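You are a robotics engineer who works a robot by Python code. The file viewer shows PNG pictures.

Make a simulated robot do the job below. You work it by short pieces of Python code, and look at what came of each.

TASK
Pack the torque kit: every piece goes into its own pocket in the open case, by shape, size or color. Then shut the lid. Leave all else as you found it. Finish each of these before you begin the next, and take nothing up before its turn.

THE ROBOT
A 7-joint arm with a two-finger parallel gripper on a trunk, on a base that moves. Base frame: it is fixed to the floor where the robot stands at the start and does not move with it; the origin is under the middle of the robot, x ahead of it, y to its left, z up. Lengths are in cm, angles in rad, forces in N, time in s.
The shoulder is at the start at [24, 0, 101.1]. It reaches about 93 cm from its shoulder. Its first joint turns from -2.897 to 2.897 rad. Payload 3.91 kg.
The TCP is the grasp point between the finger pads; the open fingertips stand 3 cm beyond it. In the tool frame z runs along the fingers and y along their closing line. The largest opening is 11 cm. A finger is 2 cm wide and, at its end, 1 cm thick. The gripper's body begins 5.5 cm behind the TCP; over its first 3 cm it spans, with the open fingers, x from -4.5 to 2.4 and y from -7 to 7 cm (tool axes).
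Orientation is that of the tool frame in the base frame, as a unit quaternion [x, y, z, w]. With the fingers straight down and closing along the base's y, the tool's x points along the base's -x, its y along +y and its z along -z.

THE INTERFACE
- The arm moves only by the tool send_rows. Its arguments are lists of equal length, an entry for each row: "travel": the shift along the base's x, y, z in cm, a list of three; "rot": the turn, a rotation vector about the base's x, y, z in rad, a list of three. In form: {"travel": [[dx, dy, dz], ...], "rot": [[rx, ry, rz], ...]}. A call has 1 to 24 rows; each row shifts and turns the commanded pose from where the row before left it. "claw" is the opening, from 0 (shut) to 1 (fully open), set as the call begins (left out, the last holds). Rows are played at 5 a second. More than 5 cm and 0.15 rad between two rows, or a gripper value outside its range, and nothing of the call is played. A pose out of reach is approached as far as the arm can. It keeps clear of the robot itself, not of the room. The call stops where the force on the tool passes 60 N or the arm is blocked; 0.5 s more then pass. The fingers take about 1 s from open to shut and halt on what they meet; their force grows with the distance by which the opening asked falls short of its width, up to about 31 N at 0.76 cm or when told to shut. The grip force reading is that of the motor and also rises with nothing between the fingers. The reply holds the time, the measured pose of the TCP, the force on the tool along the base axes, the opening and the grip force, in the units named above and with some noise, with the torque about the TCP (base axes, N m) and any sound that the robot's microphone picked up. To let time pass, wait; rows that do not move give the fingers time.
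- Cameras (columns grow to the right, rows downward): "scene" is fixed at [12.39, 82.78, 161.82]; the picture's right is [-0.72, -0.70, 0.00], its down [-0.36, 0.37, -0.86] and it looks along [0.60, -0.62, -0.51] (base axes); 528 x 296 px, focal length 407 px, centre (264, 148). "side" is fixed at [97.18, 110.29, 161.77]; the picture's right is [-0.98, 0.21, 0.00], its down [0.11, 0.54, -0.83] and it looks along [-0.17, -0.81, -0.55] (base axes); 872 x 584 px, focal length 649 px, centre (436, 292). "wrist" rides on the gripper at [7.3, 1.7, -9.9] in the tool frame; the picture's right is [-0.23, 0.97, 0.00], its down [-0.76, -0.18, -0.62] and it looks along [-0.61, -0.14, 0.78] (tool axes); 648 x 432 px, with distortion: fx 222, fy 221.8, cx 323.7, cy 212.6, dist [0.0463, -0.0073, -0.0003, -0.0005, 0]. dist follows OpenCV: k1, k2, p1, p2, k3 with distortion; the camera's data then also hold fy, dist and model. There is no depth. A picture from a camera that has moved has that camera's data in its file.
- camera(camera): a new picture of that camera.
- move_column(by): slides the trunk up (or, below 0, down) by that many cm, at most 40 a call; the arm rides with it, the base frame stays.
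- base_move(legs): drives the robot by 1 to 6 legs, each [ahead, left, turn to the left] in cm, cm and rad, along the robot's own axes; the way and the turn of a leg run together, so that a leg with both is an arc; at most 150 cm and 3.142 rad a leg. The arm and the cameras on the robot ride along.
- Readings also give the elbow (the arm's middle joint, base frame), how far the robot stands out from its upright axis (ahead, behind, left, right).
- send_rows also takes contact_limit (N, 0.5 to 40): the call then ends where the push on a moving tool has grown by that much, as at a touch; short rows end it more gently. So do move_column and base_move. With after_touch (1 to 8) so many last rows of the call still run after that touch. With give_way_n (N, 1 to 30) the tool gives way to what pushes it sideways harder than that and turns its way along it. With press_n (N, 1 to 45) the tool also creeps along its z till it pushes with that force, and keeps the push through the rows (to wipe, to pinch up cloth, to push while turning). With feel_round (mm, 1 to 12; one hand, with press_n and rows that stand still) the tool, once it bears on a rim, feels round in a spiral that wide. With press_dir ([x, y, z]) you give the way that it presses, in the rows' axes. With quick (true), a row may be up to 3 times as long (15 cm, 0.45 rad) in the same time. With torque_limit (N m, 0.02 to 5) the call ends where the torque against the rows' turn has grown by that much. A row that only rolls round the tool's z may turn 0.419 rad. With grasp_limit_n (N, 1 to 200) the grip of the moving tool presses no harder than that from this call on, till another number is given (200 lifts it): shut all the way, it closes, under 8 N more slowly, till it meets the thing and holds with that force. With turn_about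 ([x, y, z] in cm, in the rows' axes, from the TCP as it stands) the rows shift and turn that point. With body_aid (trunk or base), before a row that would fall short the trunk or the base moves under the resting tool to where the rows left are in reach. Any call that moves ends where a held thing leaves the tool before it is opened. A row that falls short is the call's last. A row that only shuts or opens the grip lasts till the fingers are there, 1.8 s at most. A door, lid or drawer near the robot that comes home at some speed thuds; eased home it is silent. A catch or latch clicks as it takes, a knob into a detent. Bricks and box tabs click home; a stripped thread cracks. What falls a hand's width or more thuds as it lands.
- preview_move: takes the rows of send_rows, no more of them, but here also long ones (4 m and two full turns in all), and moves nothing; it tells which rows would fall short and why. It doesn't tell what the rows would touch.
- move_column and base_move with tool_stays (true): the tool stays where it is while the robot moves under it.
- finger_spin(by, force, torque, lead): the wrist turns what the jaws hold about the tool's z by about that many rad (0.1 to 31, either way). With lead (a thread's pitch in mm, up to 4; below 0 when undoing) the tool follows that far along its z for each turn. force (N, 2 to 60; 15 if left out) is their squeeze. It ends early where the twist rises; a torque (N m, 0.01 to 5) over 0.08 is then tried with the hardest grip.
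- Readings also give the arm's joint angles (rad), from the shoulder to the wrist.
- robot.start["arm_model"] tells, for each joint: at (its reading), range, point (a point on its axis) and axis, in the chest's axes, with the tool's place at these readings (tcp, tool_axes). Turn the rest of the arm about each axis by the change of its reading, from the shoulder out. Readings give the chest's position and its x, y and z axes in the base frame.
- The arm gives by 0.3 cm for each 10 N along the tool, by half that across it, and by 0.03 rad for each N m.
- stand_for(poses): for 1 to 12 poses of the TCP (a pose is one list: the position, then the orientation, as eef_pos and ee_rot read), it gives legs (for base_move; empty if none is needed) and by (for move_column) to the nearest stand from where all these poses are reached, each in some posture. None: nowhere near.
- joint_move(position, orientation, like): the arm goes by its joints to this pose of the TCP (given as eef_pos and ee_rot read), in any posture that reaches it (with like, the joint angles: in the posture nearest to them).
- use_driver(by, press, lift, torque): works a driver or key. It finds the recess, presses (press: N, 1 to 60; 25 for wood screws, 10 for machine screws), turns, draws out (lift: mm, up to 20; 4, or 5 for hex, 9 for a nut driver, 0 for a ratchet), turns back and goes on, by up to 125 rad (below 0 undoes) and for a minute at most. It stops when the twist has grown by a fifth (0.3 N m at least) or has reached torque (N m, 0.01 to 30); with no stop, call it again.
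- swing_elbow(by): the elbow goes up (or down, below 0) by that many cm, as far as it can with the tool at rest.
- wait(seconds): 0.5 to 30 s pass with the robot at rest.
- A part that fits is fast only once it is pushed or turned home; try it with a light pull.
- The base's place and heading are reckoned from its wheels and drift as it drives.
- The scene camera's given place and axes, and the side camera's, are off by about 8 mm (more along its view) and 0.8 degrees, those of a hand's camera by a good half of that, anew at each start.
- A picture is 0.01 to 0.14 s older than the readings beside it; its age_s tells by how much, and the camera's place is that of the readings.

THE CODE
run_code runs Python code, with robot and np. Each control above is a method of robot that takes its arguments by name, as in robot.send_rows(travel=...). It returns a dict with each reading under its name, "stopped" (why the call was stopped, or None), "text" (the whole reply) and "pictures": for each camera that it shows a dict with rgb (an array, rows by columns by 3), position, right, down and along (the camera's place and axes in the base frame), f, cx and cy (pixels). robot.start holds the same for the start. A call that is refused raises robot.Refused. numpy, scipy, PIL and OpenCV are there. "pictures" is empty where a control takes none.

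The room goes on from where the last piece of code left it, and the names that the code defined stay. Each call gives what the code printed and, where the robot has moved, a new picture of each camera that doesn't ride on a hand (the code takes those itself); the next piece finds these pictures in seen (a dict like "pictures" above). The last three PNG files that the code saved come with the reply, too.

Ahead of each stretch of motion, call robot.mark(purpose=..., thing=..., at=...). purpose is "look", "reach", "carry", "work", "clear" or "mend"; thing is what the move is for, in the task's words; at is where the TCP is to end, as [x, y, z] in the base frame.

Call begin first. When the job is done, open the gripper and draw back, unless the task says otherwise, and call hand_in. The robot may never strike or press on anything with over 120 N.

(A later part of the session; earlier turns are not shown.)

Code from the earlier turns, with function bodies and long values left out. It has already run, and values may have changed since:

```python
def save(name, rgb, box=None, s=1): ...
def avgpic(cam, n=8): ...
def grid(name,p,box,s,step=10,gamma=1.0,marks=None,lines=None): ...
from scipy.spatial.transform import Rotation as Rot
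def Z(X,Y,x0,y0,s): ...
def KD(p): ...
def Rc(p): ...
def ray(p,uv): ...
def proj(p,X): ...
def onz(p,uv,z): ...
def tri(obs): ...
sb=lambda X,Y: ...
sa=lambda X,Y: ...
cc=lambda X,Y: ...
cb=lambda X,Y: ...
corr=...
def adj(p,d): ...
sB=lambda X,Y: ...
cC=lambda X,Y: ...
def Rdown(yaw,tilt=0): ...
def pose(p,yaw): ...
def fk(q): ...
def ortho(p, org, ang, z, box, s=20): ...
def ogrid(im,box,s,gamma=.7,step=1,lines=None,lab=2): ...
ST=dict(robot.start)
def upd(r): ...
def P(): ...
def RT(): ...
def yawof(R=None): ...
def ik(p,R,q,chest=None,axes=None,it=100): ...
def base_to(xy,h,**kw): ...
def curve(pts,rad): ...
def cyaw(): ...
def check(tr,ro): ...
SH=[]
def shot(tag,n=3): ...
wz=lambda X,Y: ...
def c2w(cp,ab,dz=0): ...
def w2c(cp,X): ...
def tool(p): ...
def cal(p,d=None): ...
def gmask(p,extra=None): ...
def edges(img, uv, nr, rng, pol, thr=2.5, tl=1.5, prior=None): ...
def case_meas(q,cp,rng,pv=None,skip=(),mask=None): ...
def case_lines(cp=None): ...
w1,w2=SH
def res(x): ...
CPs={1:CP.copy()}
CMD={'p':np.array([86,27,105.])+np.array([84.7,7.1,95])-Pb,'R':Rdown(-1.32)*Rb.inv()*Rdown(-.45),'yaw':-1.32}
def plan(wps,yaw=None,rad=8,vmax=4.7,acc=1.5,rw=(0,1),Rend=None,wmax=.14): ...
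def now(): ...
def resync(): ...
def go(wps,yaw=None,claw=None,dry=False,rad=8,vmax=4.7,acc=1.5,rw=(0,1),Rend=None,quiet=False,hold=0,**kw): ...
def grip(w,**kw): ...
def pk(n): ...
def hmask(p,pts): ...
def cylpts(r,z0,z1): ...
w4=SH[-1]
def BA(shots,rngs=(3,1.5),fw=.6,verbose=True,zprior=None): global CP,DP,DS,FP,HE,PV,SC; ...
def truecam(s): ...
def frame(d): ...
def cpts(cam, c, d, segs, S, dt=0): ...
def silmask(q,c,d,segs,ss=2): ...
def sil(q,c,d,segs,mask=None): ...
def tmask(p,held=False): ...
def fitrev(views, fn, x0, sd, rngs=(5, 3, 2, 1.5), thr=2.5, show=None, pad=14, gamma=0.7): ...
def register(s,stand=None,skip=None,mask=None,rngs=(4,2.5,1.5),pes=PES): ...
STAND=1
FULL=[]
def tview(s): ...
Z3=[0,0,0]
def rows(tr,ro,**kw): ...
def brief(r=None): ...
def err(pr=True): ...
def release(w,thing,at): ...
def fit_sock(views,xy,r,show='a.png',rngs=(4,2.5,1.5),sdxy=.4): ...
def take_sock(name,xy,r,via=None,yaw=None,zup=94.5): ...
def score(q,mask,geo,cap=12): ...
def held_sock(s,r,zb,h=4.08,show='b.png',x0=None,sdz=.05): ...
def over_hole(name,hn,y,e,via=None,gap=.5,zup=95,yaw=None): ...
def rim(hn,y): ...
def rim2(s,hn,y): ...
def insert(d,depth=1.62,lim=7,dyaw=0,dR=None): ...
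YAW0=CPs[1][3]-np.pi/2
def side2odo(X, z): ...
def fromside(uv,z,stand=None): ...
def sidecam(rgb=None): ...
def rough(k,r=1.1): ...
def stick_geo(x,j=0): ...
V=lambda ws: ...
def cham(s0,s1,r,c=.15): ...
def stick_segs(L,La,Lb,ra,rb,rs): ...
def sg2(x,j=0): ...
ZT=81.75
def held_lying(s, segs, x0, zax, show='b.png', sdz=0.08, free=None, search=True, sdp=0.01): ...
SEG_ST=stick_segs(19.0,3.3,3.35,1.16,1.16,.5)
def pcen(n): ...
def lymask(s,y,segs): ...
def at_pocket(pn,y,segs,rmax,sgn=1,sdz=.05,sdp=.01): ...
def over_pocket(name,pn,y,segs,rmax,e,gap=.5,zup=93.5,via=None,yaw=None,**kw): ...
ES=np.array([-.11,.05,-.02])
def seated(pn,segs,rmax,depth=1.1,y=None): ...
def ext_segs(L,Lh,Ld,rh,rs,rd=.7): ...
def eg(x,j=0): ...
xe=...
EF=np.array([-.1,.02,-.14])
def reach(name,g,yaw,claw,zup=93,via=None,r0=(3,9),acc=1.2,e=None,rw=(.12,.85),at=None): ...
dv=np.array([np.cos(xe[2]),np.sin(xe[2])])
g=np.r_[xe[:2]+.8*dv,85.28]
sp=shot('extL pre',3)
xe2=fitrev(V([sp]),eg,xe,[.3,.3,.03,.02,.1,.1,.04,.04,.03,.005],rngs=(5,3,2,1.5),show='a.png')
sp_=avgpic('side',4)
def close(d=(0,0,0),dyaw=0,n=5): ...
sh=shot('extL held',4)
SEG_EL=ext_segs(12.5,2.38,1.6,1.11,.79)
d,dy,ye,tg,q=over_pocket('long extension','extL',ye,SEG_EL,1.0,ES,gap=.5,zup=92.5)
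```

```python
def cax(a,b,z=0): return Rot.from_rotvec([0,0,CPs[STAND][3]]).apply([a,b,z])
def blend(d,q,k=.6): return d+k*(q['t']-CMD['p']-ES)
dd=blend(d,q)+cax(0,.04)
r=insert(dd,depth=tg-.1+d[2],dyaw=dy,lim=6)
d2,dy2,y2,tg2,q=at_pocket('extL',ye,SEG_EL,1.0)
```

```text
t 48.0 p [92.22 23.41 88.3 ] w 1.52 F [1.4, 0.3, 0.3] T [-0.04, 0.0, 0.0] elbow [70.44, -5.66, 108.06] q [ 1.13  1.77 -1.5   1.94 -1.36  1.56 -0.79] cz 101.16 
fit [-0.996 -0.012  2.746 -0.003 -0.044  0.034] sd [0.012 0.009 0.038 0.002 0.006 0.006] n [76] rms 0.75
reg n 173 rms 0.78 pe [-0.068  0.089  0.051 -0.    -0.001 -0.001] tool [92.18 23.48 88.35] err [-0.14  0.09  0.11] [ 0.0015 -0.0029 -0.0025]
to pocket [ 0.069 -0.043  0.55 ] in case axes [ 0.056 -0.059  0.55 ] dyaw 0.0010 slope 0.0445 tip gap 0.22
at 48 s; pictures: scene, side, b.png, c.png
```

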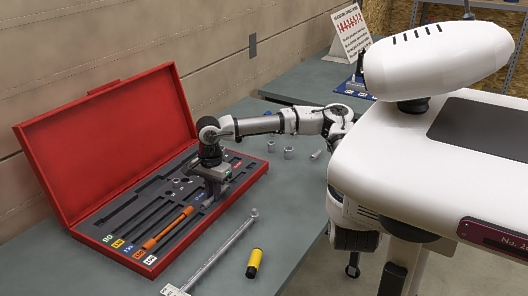

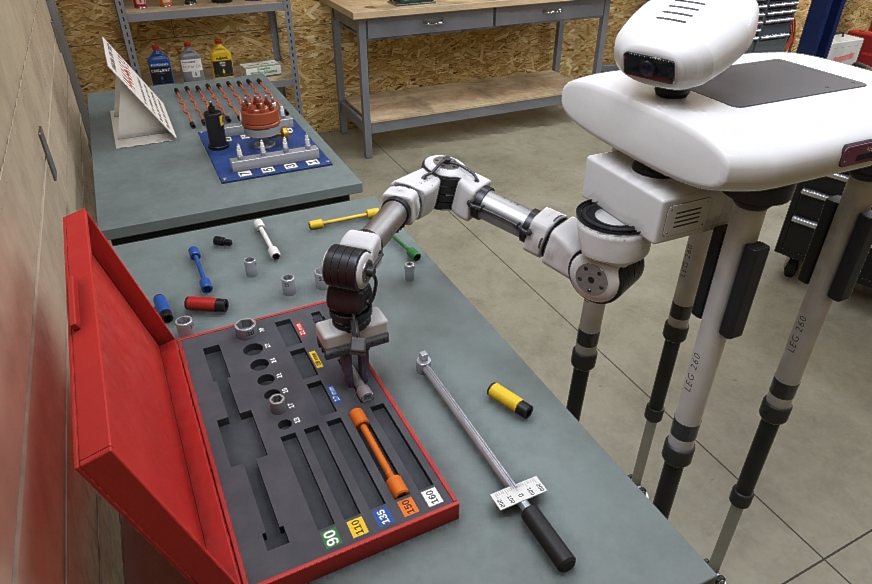

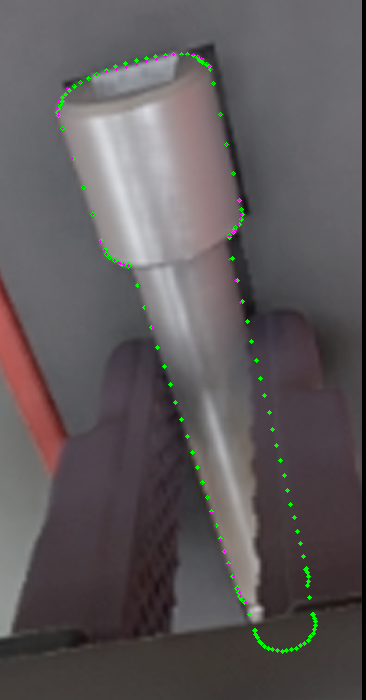

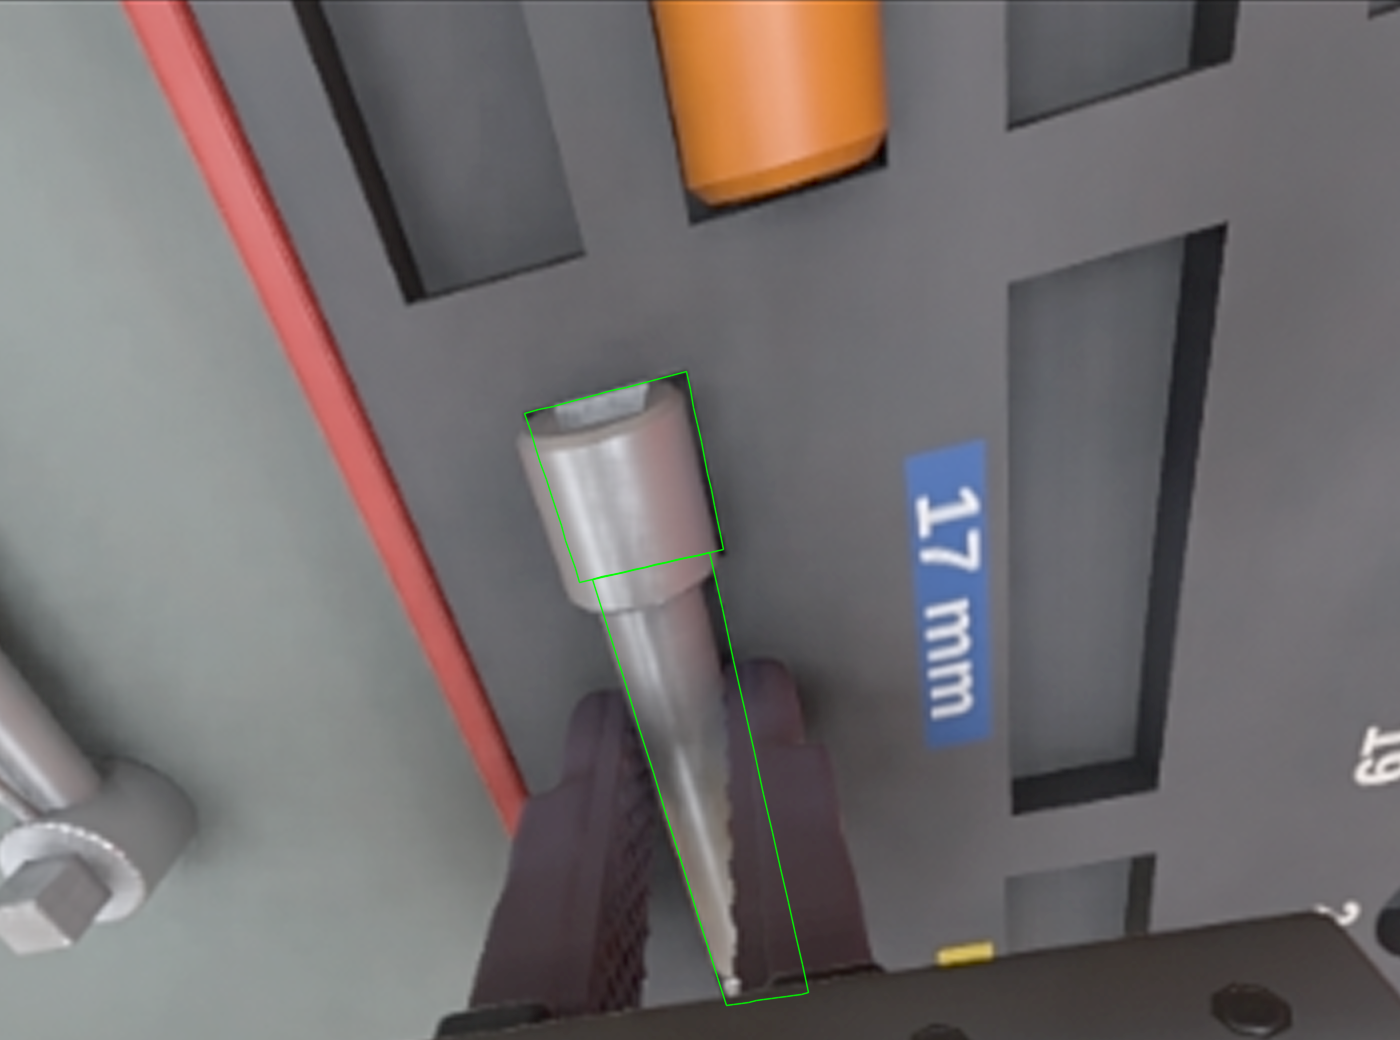

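```python
release(3.0,'long extension',CMD['p']+[0,0,5]);FULL+=['extL_h','extL_s']
seated('extL',SEG_EL,1.11,depth=1.05)
x13=fit_sock([w1,w4],fromside(corr['s13'][0],85.75)[:2],1.05,rngs=(6,4,2.5,1.5))
```

```text
grip -> w 2.97 gf 0.1 F [0.8, -0.4, 0.5] T [0.0, 0.01, 0.0] t 48.8 None
reg n 168 rms 0.79 pe [-0.069  0.09   0.051 -0.    -0.001 -0.001] tool [92.17 23.49 88.35] err [-0.15  0.1   0.11] [ 0.0014 -0.0031 -0.0023]
fit [-0.045 -0.032 -0.061  0.002 -0.025] sd [0.006 0.01  0.034 0.001 0.005] n [111] rms 0.97
fit [ 76.099 -13.065  81.764  85.722   1.082] sd [0.012 0.013 0.014 0.012 0.007] n [67, 64] rms 0.74
at 49 s; pictures: scene, side, b.png, c.png, a.png
```

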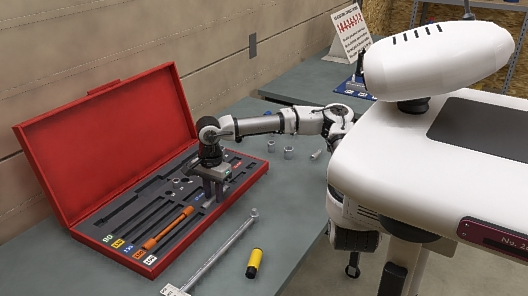

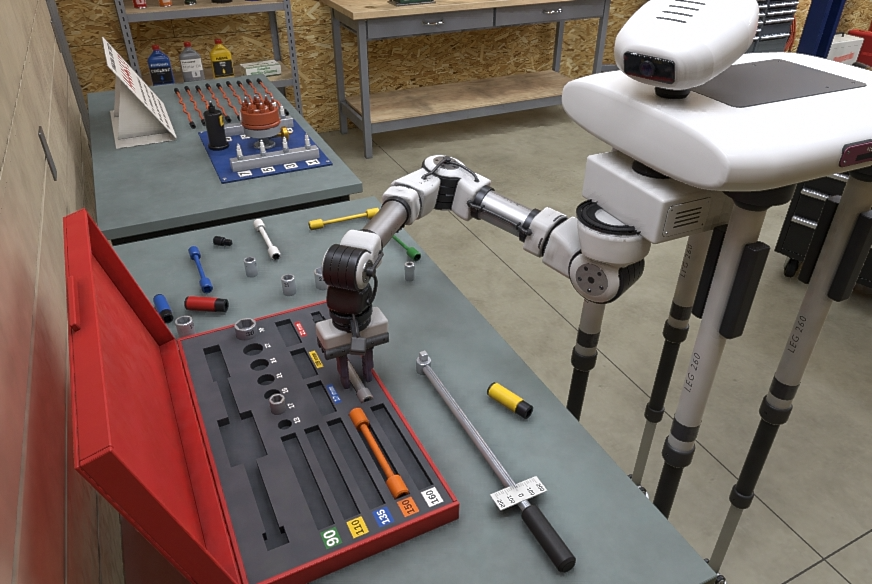

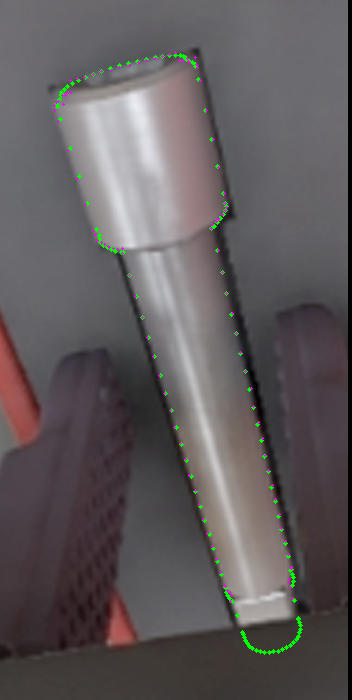

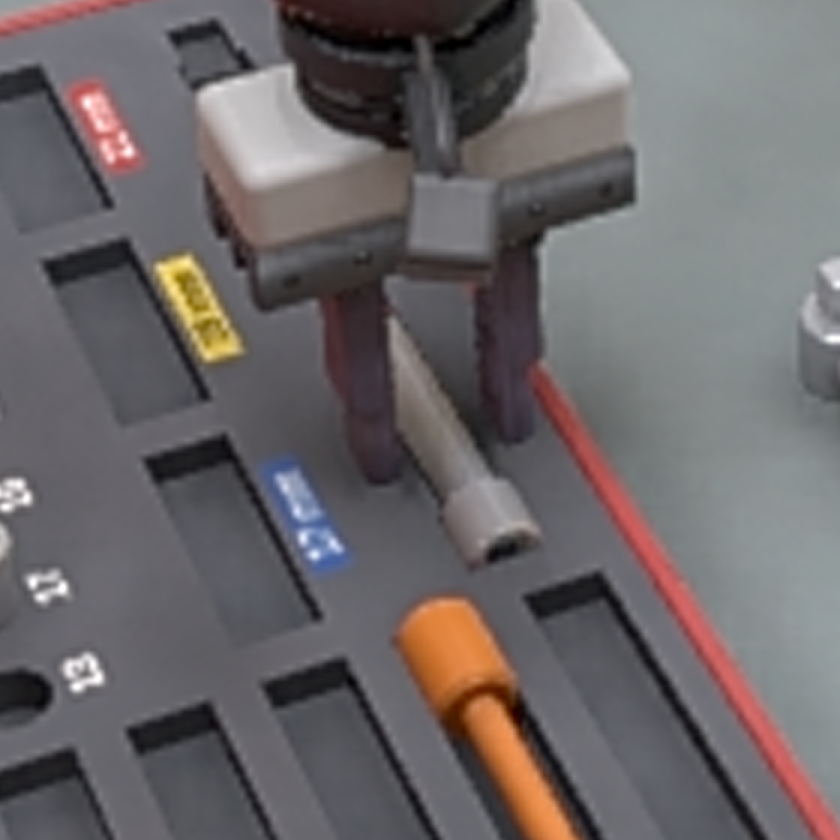

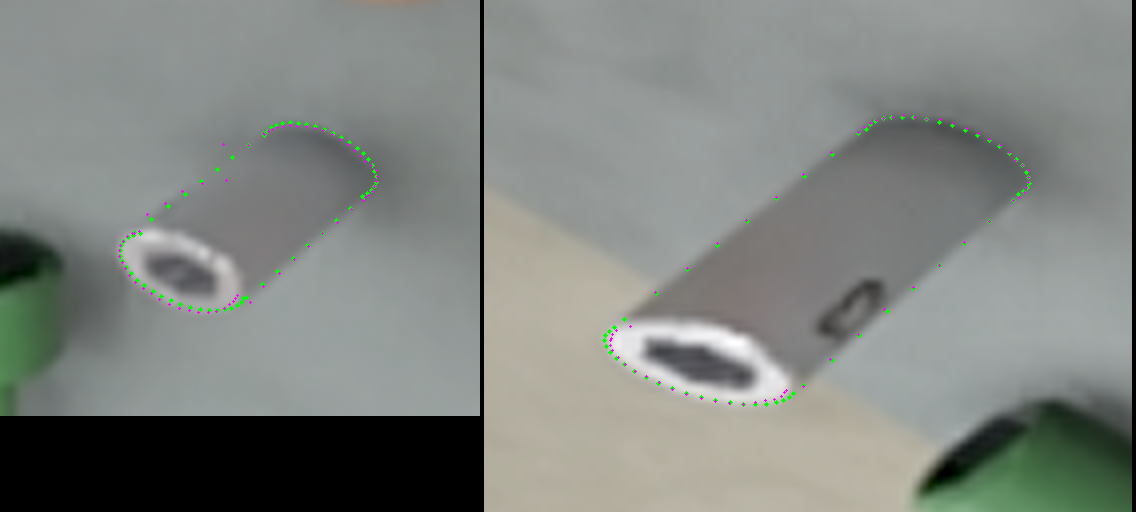

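```python
EF=np.array([-.15,.08,-.05])
def grab_sock(name,xy,r,yaw=None,**kw):
    reach(name,[xy[0],xy[1],87.3],YAW0 if yaw is None else yaw,2*r+2.0,**kw)
    grip(0);s=shot(name+' held',3);q=register(s,mask=hmask(s,cylpts(r+.4,1.0,5.8)))
    zt=.5*(q['t'][2]+P()[2]-.05)
    return held_sock(s,ST['gripper_width']/2+.01,zt-ZT,h=4.02,show='a.png')
y13=grab_sock('13 mm socket',x13[:2],1.07,zup=93)
assert 1.9<ST['gripper_width']<2.25
d,y13=over_hole('13 mm socket','h13',y13,ES);q=truecam(SH[-1]);print('blend',blend(d,q))
```

```text
14 rows t 52.1 p [ 76.27 -13.22  87.56] w 4.11 F [0.0, 0.4, -0.6] T [0.03, 0.04, 0.01] elbow [40.27, -15.17, 104.59] q [ 2.05  1.66 -1.44  1.98 -1.44  1.66 -1.66] cz 100.98 
grip -> w 2.03 gf 30.9 F [0.5, 0.5, -0.5] T [0.0, 0.0, -0.05] t 52.8 None
Traceback (most recent call last):
  File "code41", line 5, in grab_sock
    grip(0);s=shot(name+' held',3);q=register(s,mask=hmask(s,cylpts(r+.4,1.0,5.8)))
                                     ~~~~~~~~^^^^^^^^^^^^^^^^^^^^^^^^^^^^^^^^^^^^^^
  File "code17", line 73, in register
    I,m,nr,wt=case_meas(adj(q0,x),cp,rng,skip=s['skip'],mask=mask)
              ~~~~~~~~~^^^^^^^^^^^^^^^^^^^^^^^^^^^^^^^^^^^^^^^^^^^
  File "code12", line 82, in case_meas
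    off,st=edges(q['rgb'],uv[I],nr[I],rng,(SK[I]!='l')*1.)
           ~~~~~^^^^^^^^^^^^^^^^^^^^^^^^^^^^^^^^^^^^^^^^^^
  File "code12", line 67, in edges
    prof=prof+cv2.remap(im,q[...,0].astype(np.float32),q[...,1].astype(np.float32),cv2.INTER_CUBIC,borderMode=cv2.BORDER_REPLICATE)/5
              ~~~~~~~~~^^^^^^^^^^^^^^^^^^^^^^^^^^^^^^^^^^^^^^^^^^^^^^^^^^^^^^^^^^^^^^^^^^^^^^^^^^^^^^^^^^^^^^^^^^^^^^^^^^^^^^^^^^^^
cv2.error: OpenCV(4.12.0) /io/opencv/modules/imgproc/src/imgwarp.cpp:1703: error: (-215:Assertion failed) !_map1.empty() in function 'remap'
at 53 s; pictures: scene, side
```

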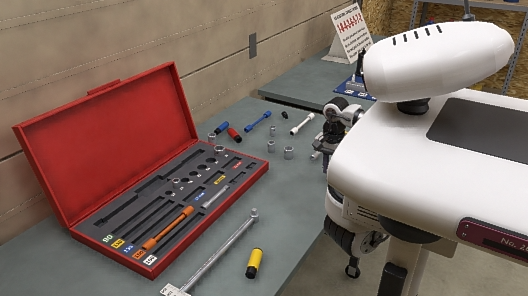

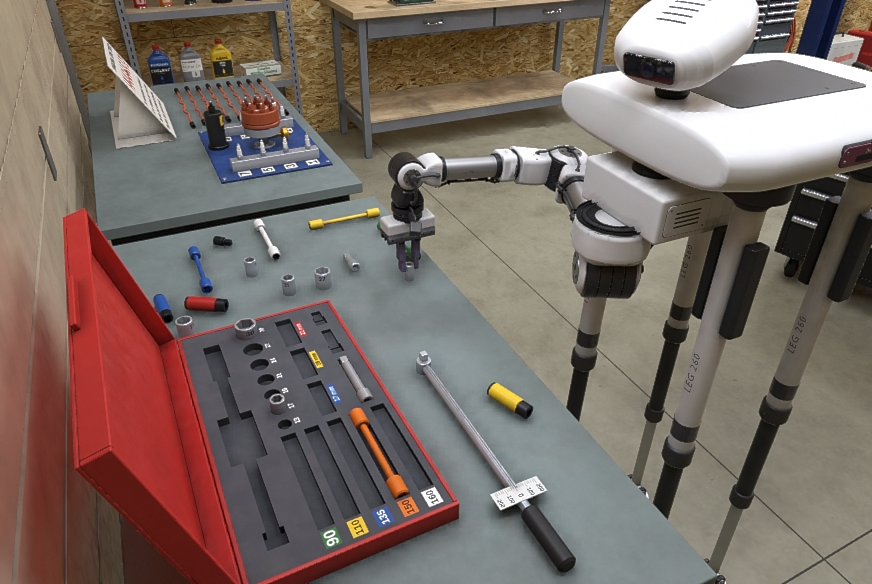

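```python
_edges=edges
def edges(img,uv,*a,**k):
    if len(uv)==0:return np.zeros(0),np.zeros(0)
    return _edges(img,uv,*a,**k)
_hs=held_sock
def held_sock(s,r,zb,h=4.02,**k): return _hs(s,r,zb,h=h,**k)
s=SH[-1];q=register(s);zt=.5*(q['t'][2]+P()[2]-.05)
y13=held_sock(s,1.04,zt-ZT,show='a.png')
d,y13=over_hole('13 mm socket','h13',y13,ES);q=truecam(SH[-1]);print('blend',blend(d,q))
```

```text
case not seen
reg n 0 rms 0.00 pe [0. 0. 0. 0. 0. 0.] tool [ 76.35 -13.26  87.45] err [ 0.1  -0.12  0.1 ] [ 0.0015 -0.004  -0.0035]
fit [ 0.339 -0.027  5.723 -0.002 -0.     1.054] sd [0.026 0.013 0.046 0.005 0.003 0.009] n [35] rms 0.57
17 rows t 56.6 p [104.7   30.64  91.38] w 2.03 F [0.3, -0.1, -0.5] T [-0.05, -0.01, 0.0] elbow [78.49, 5.87, 109.59] q [ 0.73  1.82 -1.59  1.37 -1.33  1.6  -0.97] cz 100.98 
reg n 160 rms 0.55 pe [-0.068  0.087 -0.004  0.    -0.001 -0.001] tool [104.65  30.72  91.28] err [-0.29 -0.14 -0.12] [ 0.0024 -0.004  -0.0026]
fit [ 0.322 -0.038  5.726 -0.007 -0.     1.07 ] sd [0.015 0.009 0.02  0.005 0.003 0.007] n [37] rms 0.78
to hole [ 0.167  0.195 -0.399]
blend [ 0.05681384  0.08125968 -0.4580327 ]
at 57 s; pictures: scene, side, a.png, b.png, c.png
```

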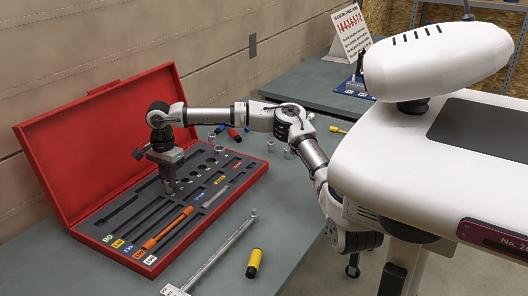

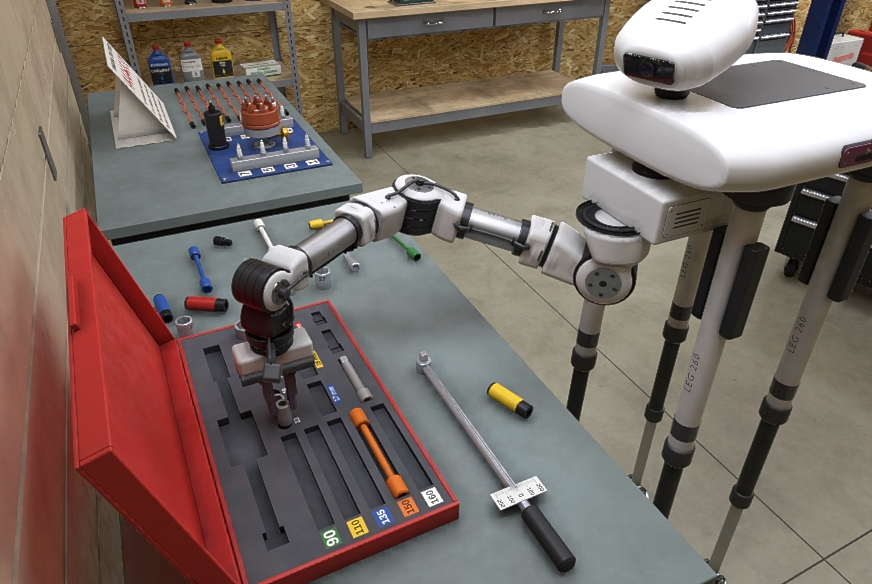

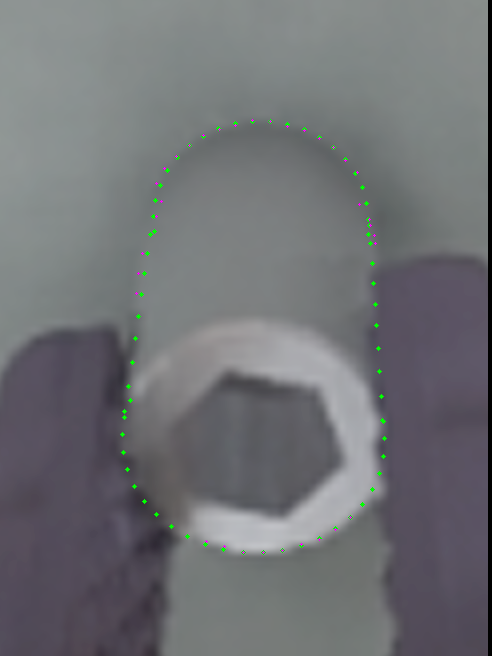

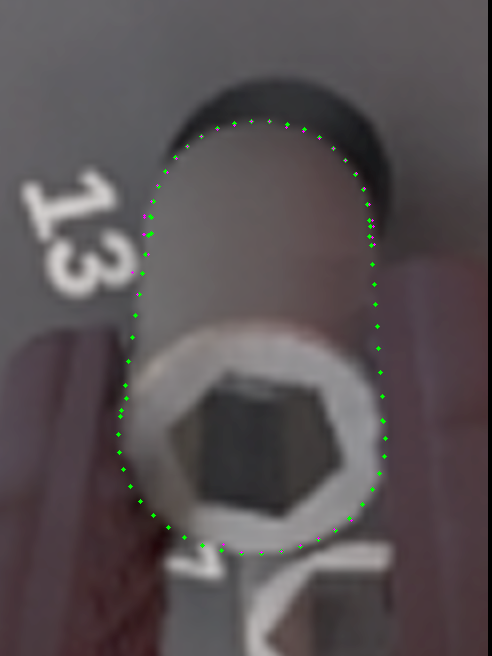

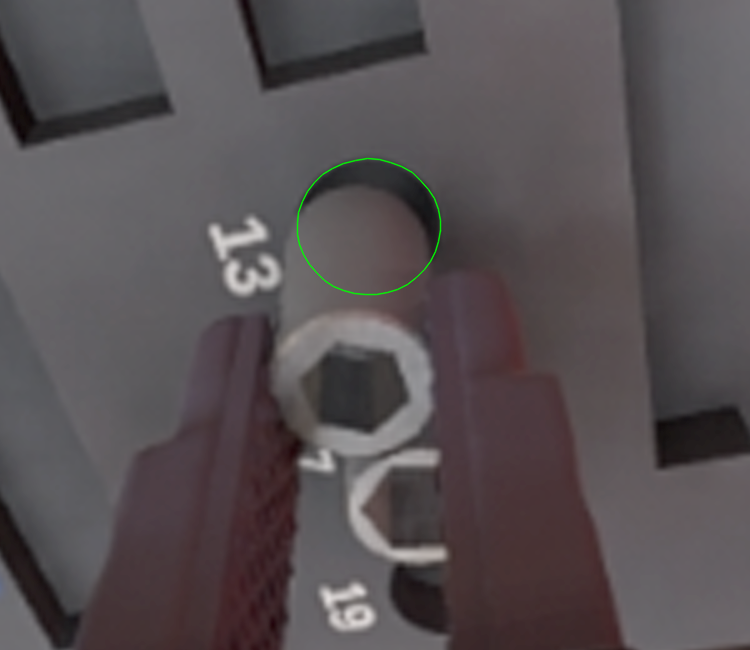

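```python
def seat_sock(hn,y,d,q):
    dd=blend(d,q,.5);a=max(-d[2]-.16,.1)
    rows([[float(dd[0]*.6),float(dd[1]*.6),-a*.55],[float(dd[0]*.4),float(dd[1]*.4),-a*.45]],[Z3]*2,contact_limit=6);brief()
    d,y=rim(hn,y);q=truecam(SH[-1])
    if np.hypot(*d[:2])>.2: print('not yet');return d,y,q,False
    dd=blend(d,q,.2);rest=-d[2]+1.62
    st=[.08,.2]+[(rest-.28-.25)/3]*3+[.25];tr=[[0,0,-float(v)] for v in st];tr[0][:2]=map(float,dd[:2])
    r=rows(tr,[Z3]*len(tr),contact_limit=7);brief(r)
    s=shot(hn+' in',3);q=register(s,mask=hmask(s,cylpts(y[5]+.4,1.0,5.5)));bot=q['t']+q['Rm']@y[:3];d=c2w(CPs[STAND],pk(hn)[:2])-bot;print('to hole',d.round(2))
    grid('c.png',q,(240,100,420,250),5,step=0,gamma=.7)
    return d,y,q,d[2]>1.2
d,y13,q,ok=seat_sock('h13',y13,d,q);print(ok)
```

```text
t 57.4 p [104.73  30.88  91.09] w 2.03 F [1.2, 1.0, -0.6] T [-0.04, -0.03, -0.01] elbow [78.59, 6.13, 109.76] q [ 0.73  1.82 -1.59  1.36 -1.33  1.6  -0.97] cz 100.98 
reg n 153 rms 0.62 pe [-0.176  0.088  0.033  0.002 -0.002  0.   ] tool [104.73  30.92  91.01] err [-0.29 -0.05 -0.15] [ 0.0027 -0.0035 -0.003 ]
fit [ 0.304 -0.031  5.732 -0.009 -0.     1.067] sd [0.016 0.009 0.02  0.005 0.003 0.007] n [36] rms 0.65
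to hole [ 0.081  0.015 -0.127]
t 59.0 p [104.93  30.81  89.35] w 2.03 F [0.0, -0.6, -0.8] T [0.0, 0.0, 0.01] elbow [78.41, 6.05, 108.81] q [ 0.73  1.79 -1.61  1.37 -1.35  1.58 -0.96] cz 100.98 
reg n 143 rms 0.55 pe [-0.073 -0.009  0.035  0.002 -0.002 -0.001] tool [104.88  30.95  89.31] err [-0.18 -0.01 -0.1 ] [ 0.0022 -0.0036 -0.0027]
to hole [-0.07 -0.01  1.58]
True
at 59 s; pictures: scene, side, b.png, c.png
```

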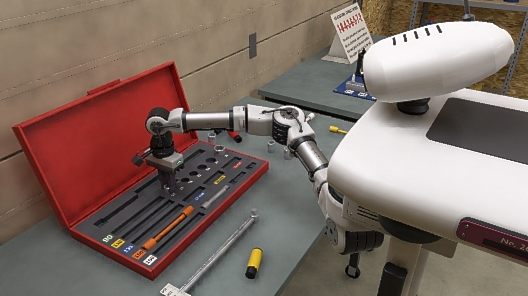

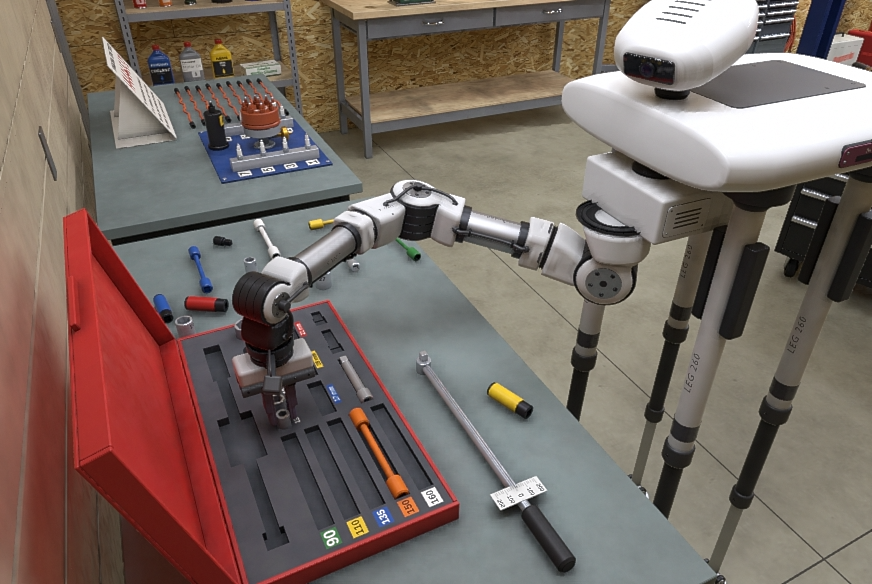

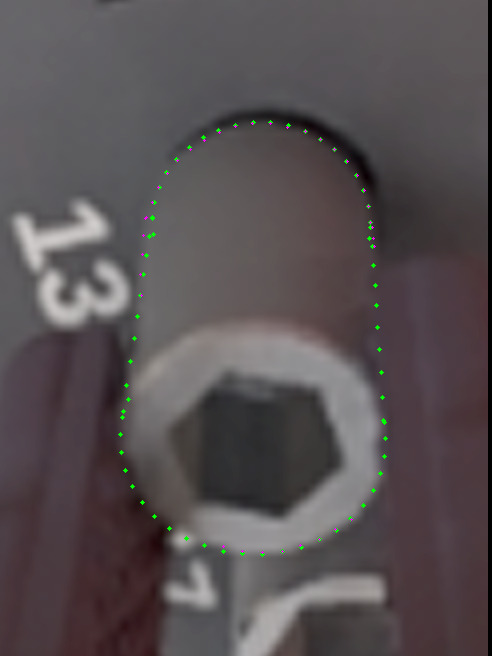

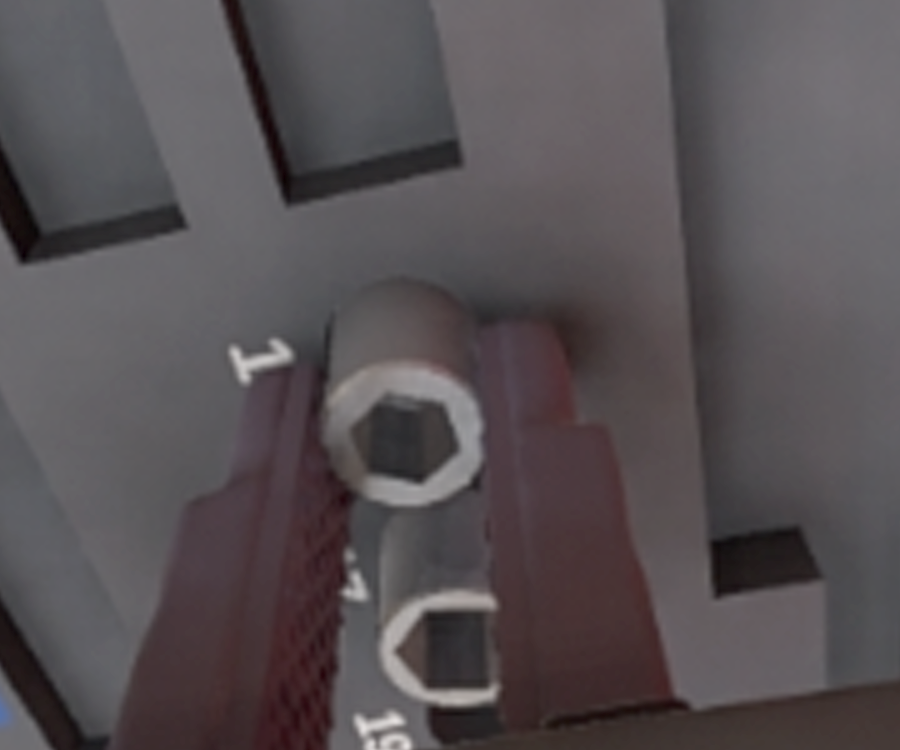

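```python
release(3.2,'13 mm socket',CMD['p']+[0,0,5]);FULL.append('h13')
def lg(segs): return lambda x,j=0:(np.array([x[0],x[1],x[3]]),[np.cos(x[2]),np.sin(x[2]),x[4]],[(a,b,r+x[5]) for a,b,r in segs])
def side_fit(k,segs,z,show='a.png',slope=0):
    c,a,L=rough(k,z-ZT)
    return fitrev([(sidecam(),None)],lg(segs),[c[0],c[1],a,z,slope,0],[.5,.5,.05,.001,.001,.03],rngs=(3,2,1.5),show=show)
def hover_fit(tag,x,segs,sdsl=.002):
    s=shot(tag,3);q=register(s);v=(q,tmask(s));fn=lg(segs);x=np.array(x);x[5]=0;dv=np.array([np.cos(x[2]),np.sin(x[2])]);nv=np.array([-dv[1],dv[0]])
    for ax in(nv,dv,nv):
        ks=np.arange(-.8,.81,.08);x[:2]+=ks[np.argmax([score(*v,fn(np.r_[x[:2]+k*ax,x[2:]]),cap=25) for k in ks])]*ax
    x=fitrev([v],fn,x,[.3,.3,.05,.02,sdsl,.03],rngs=(4,2.5,1.5),show='a.png');return x,q
def down_grip(x,q,off,below=.4,flip=False):
    dv=np.array([np.cos(x[2]),np.sin(x[2])]);g=np.r_[x[:2]+off*dv,x[3]+off*x[4]-below+2.98]
    t=q['t'].copy();t[2]=.5*(t[2]+P()[2]-.06);e=.5*(t-CMD['p'])+.5*ES
    yaw=x[2]-np.pi*(not flip);yaw+=2*np.pi*np.round((CMD['yaw']-yaw)/(2*np.pi))
    go([g-e],yaw=yaw,acc=.5);grip(0)
    return P()[2]-.06-x[3]
xg=side_fit('greenS',SEG_ST,ZT+1.15,show=None)
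dv=np.array([np.cos(xg[2]),np.sin(xg[2])]);g=np.r_[xg[:2]+1.2*dv,85.5]
reach('green torque stick',g+[0,0,2.2],xg[2]-np.pi,3.2,zup=94,at=g,r0=(3.5,9))
xg,q=hover_fit('green hover',xg,SEG_ST)
```

```text
grip -> w 3.25 gf 0.1 F [0.4, -0.4, 0.7] T [-0.01, -0.02, -0.03] t 59.8 None
fit [ 76.06  -29.334   1.902  82.9     0.001  -0.033] sd [0.01  0.022 0.001 0.001 0.001 0.008] n [228] rms 0.74
19 rows t 64.1 p [ 75.66 -28.35  87.81] w 3.25 F [0.1, 0.2, 0.1] T [-0.01, -0.03, 0.0] elbow [42.03, -15.38, 104.34] q [ 2.    1.66 -1.48  1.51 -1.49  1.67 -2.17] cz 100.98 
case not seen
reg n 0 rms 0.00 pe [0. 0. 0. 0. 0. 0.] tool [ 75.65 -28.45  87.6 ] err [-0.17 -0.17 -0.15] [ 0.0062 -0.0032 -0.0046]
fit [ 75.989 -29.266   1.897  82.898   0.008  -0.054] sd [0.005 0.003 0.001 0.014 0.002 0.005] n [141] rms 1.21
at 64 s; pictures: scene, side, a.png
```

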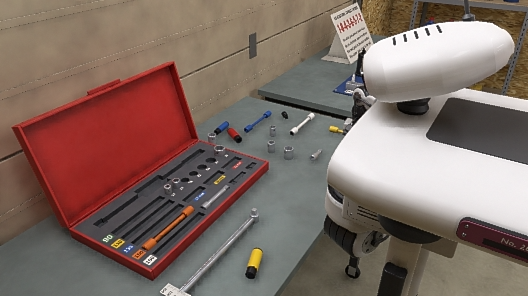

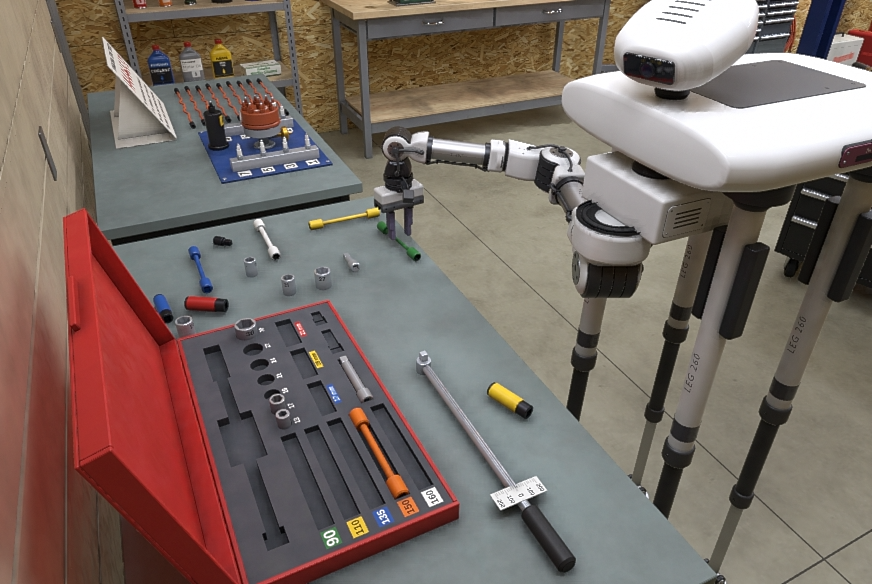

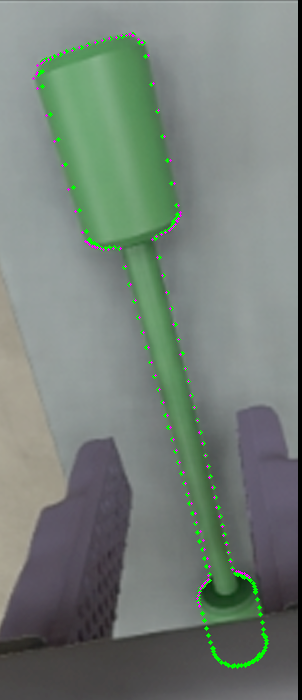

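```python
def stick_refit(s,x):
    q=truecam(s);xx=fitrev([(q,tmask(s))],sg2,[x[0],x[1],x[2],19,3.3,3.35,1.16,1.16,.45,ZT+1.15],[.3,.3,.03,.02,.1,.1,.03,.03,.1,.02],rngs=(4,2.5,1.5),show='a.png')
    return np.array([xx[0],xx[1],xx[2],ZT+1.15,0,0]),stick_segs(19,3.3,xx[5],1.16,1.16,xx[8]-.02)
xg,SEG=stick_refit(SH[-1],xg)
zax=down_grip(xg,q,1.2);print('axis at',zax)
sh=shot('green held',3);yg=held_lying(sh,SEG,-1.2,zax,None)
assert .6<ST['gripper_width']<1.1
d,dy,yg,tg,q=over_pocket('green torque stick','st_green',yg,SEG,1.15,ES,zup=94,via=[(92,5,94)]);print('blend',blend(d,q))
```

```text
fit [ 76.005 -29.268   1.903  18.996   3.388   3.35    1.167   1.179   0.414  82.898] sd [0.006 0.01  0.001 0.02  0.034 0.008 0.014 0.005 0.005 0.02 ] n [147] rms 0.61
4 rows t 65.2 p [ 75.64 -28.11  85.39] w 3.25 F [-0.1, -0.4, -0.5] T [-0.02, 0.02, 0.01] elbow [41.55, -15.37, 103.48] q [ 2.    1.63 -1.5   1.53 -1.51  1.64 -2.16] cz 100.98 
grip -> w 0.78 gf 30.6 F [-0.1, 0.1, -0.2] T [-0.01, 0.03, 0.0] t 66.2 None
axis at 2.4399999999999977
fit [-1.096 -0.017  2.433  0.     0.014  0.024] sd [0.004 0.014 0.042 0.002 0.006 0.005] n [83] rms 0.64
Traceback (most recent call last):
  File "code32", line 23, in over_pocket
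    go(wp+[T],yaw=yaw,rad=[(3.5,9)]+[14]*len(via or [])+[(9,2.5)],acc=1.2,rw=(.12,.85))
    ~~^^^^^^^^^^^^^^^^^^^^^^^^^^^^^^^^^^^^^^^^^^^^^^^^^^^^^^^^^^^^^^^^^^^^^^^^^^^^^^^^^
  File "code14", line 41, in go
    tr,ro,yaw=plan(wps,yaw,rad,vmax,acc,rw,Rend)
              ~~~~^^^^^^^^^^^^^^^^^^^^^^^^^^^^^^
  File "code14", line 8, in plan
    C,s=curve([p0]+list(wps),rad);L=max(s[-1],1e-6)
        ~~~~~^^^^^^^^^^^^^^^^^^^^
  File "code9", line 5, in curve
    rads=rad if np.ndim(rad) else [rad]*(len(pts)-2)
                ~~~~~~~^^^^^
ValueError: setting an array element with a sequence. The requested array has an inhomogeneous shape after 1 dimensions. The detected shape was (3,) + inhomogeneous part.
at 66 s; pictures: scene, side, a.png
```

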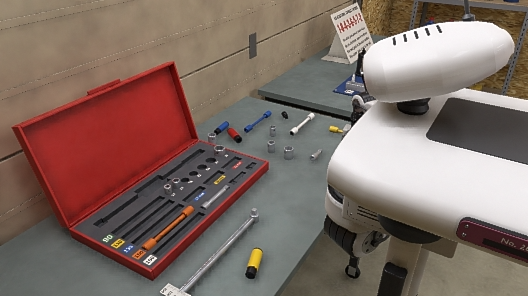

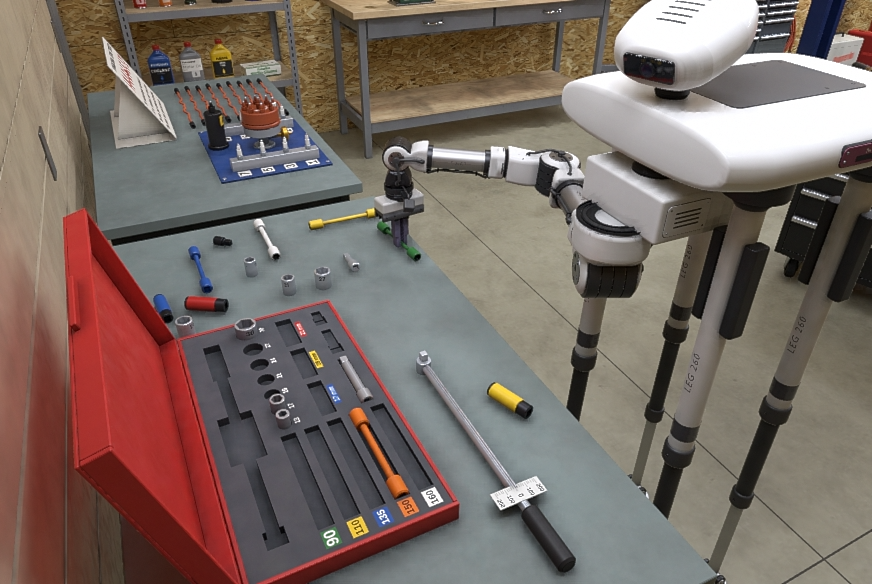

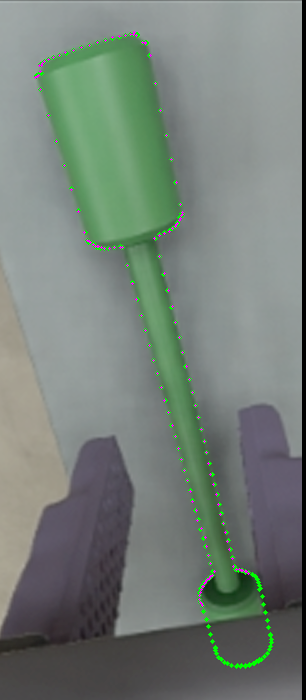

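```python
_curve=curve
def curve(pts,rad):
    if isinstance(rad,list):rad=[r if np.ndim(r) else (r,r) for r in rad]
    return _curve(pts,rad)
d,dy,yg,tg,q=over_pocket('green torque stick','st_green',yg,SEG,1.15,ES,zup=94);print('blend',blend(d,q))
```

```text
22 rows t 71.0 p [101.62  44.21  89.27] w 0.75 F [-0.1, -0.8, -2.8] T [0.04, 0.0, 0.0] elbow [80.83, 14.33, 109.74] q [ 0.48  1.82 -1.66  1.33 -1.31  1.55 -0.77] cz 101.04 
fit [-1.102 -0.017  2.384  0.     0.01   0.031] sd [0.004 0.015 0.038 0.002 0.006 0.005] n [82] rms 0.78
reg n 147 rms 0.87 pe [-0.09  -0.086 -0.057 -0.    -0.001  0.001] tool [101.73  43.95  89.22] err [-0.08  0.03 -0.03] [-0.0004 -0.0037  0.0037]
to pocket [-0.039  0.03  -0.54 ] in case axes [-0.031  0.039 -0.54 ] dyaw -0.0034 slope -0.0110 tip gap 1.09
blend [-0.02438498  0.0152535  -0.54655371]
at 71 s; pictures: scene, side, b.png, c.png
```

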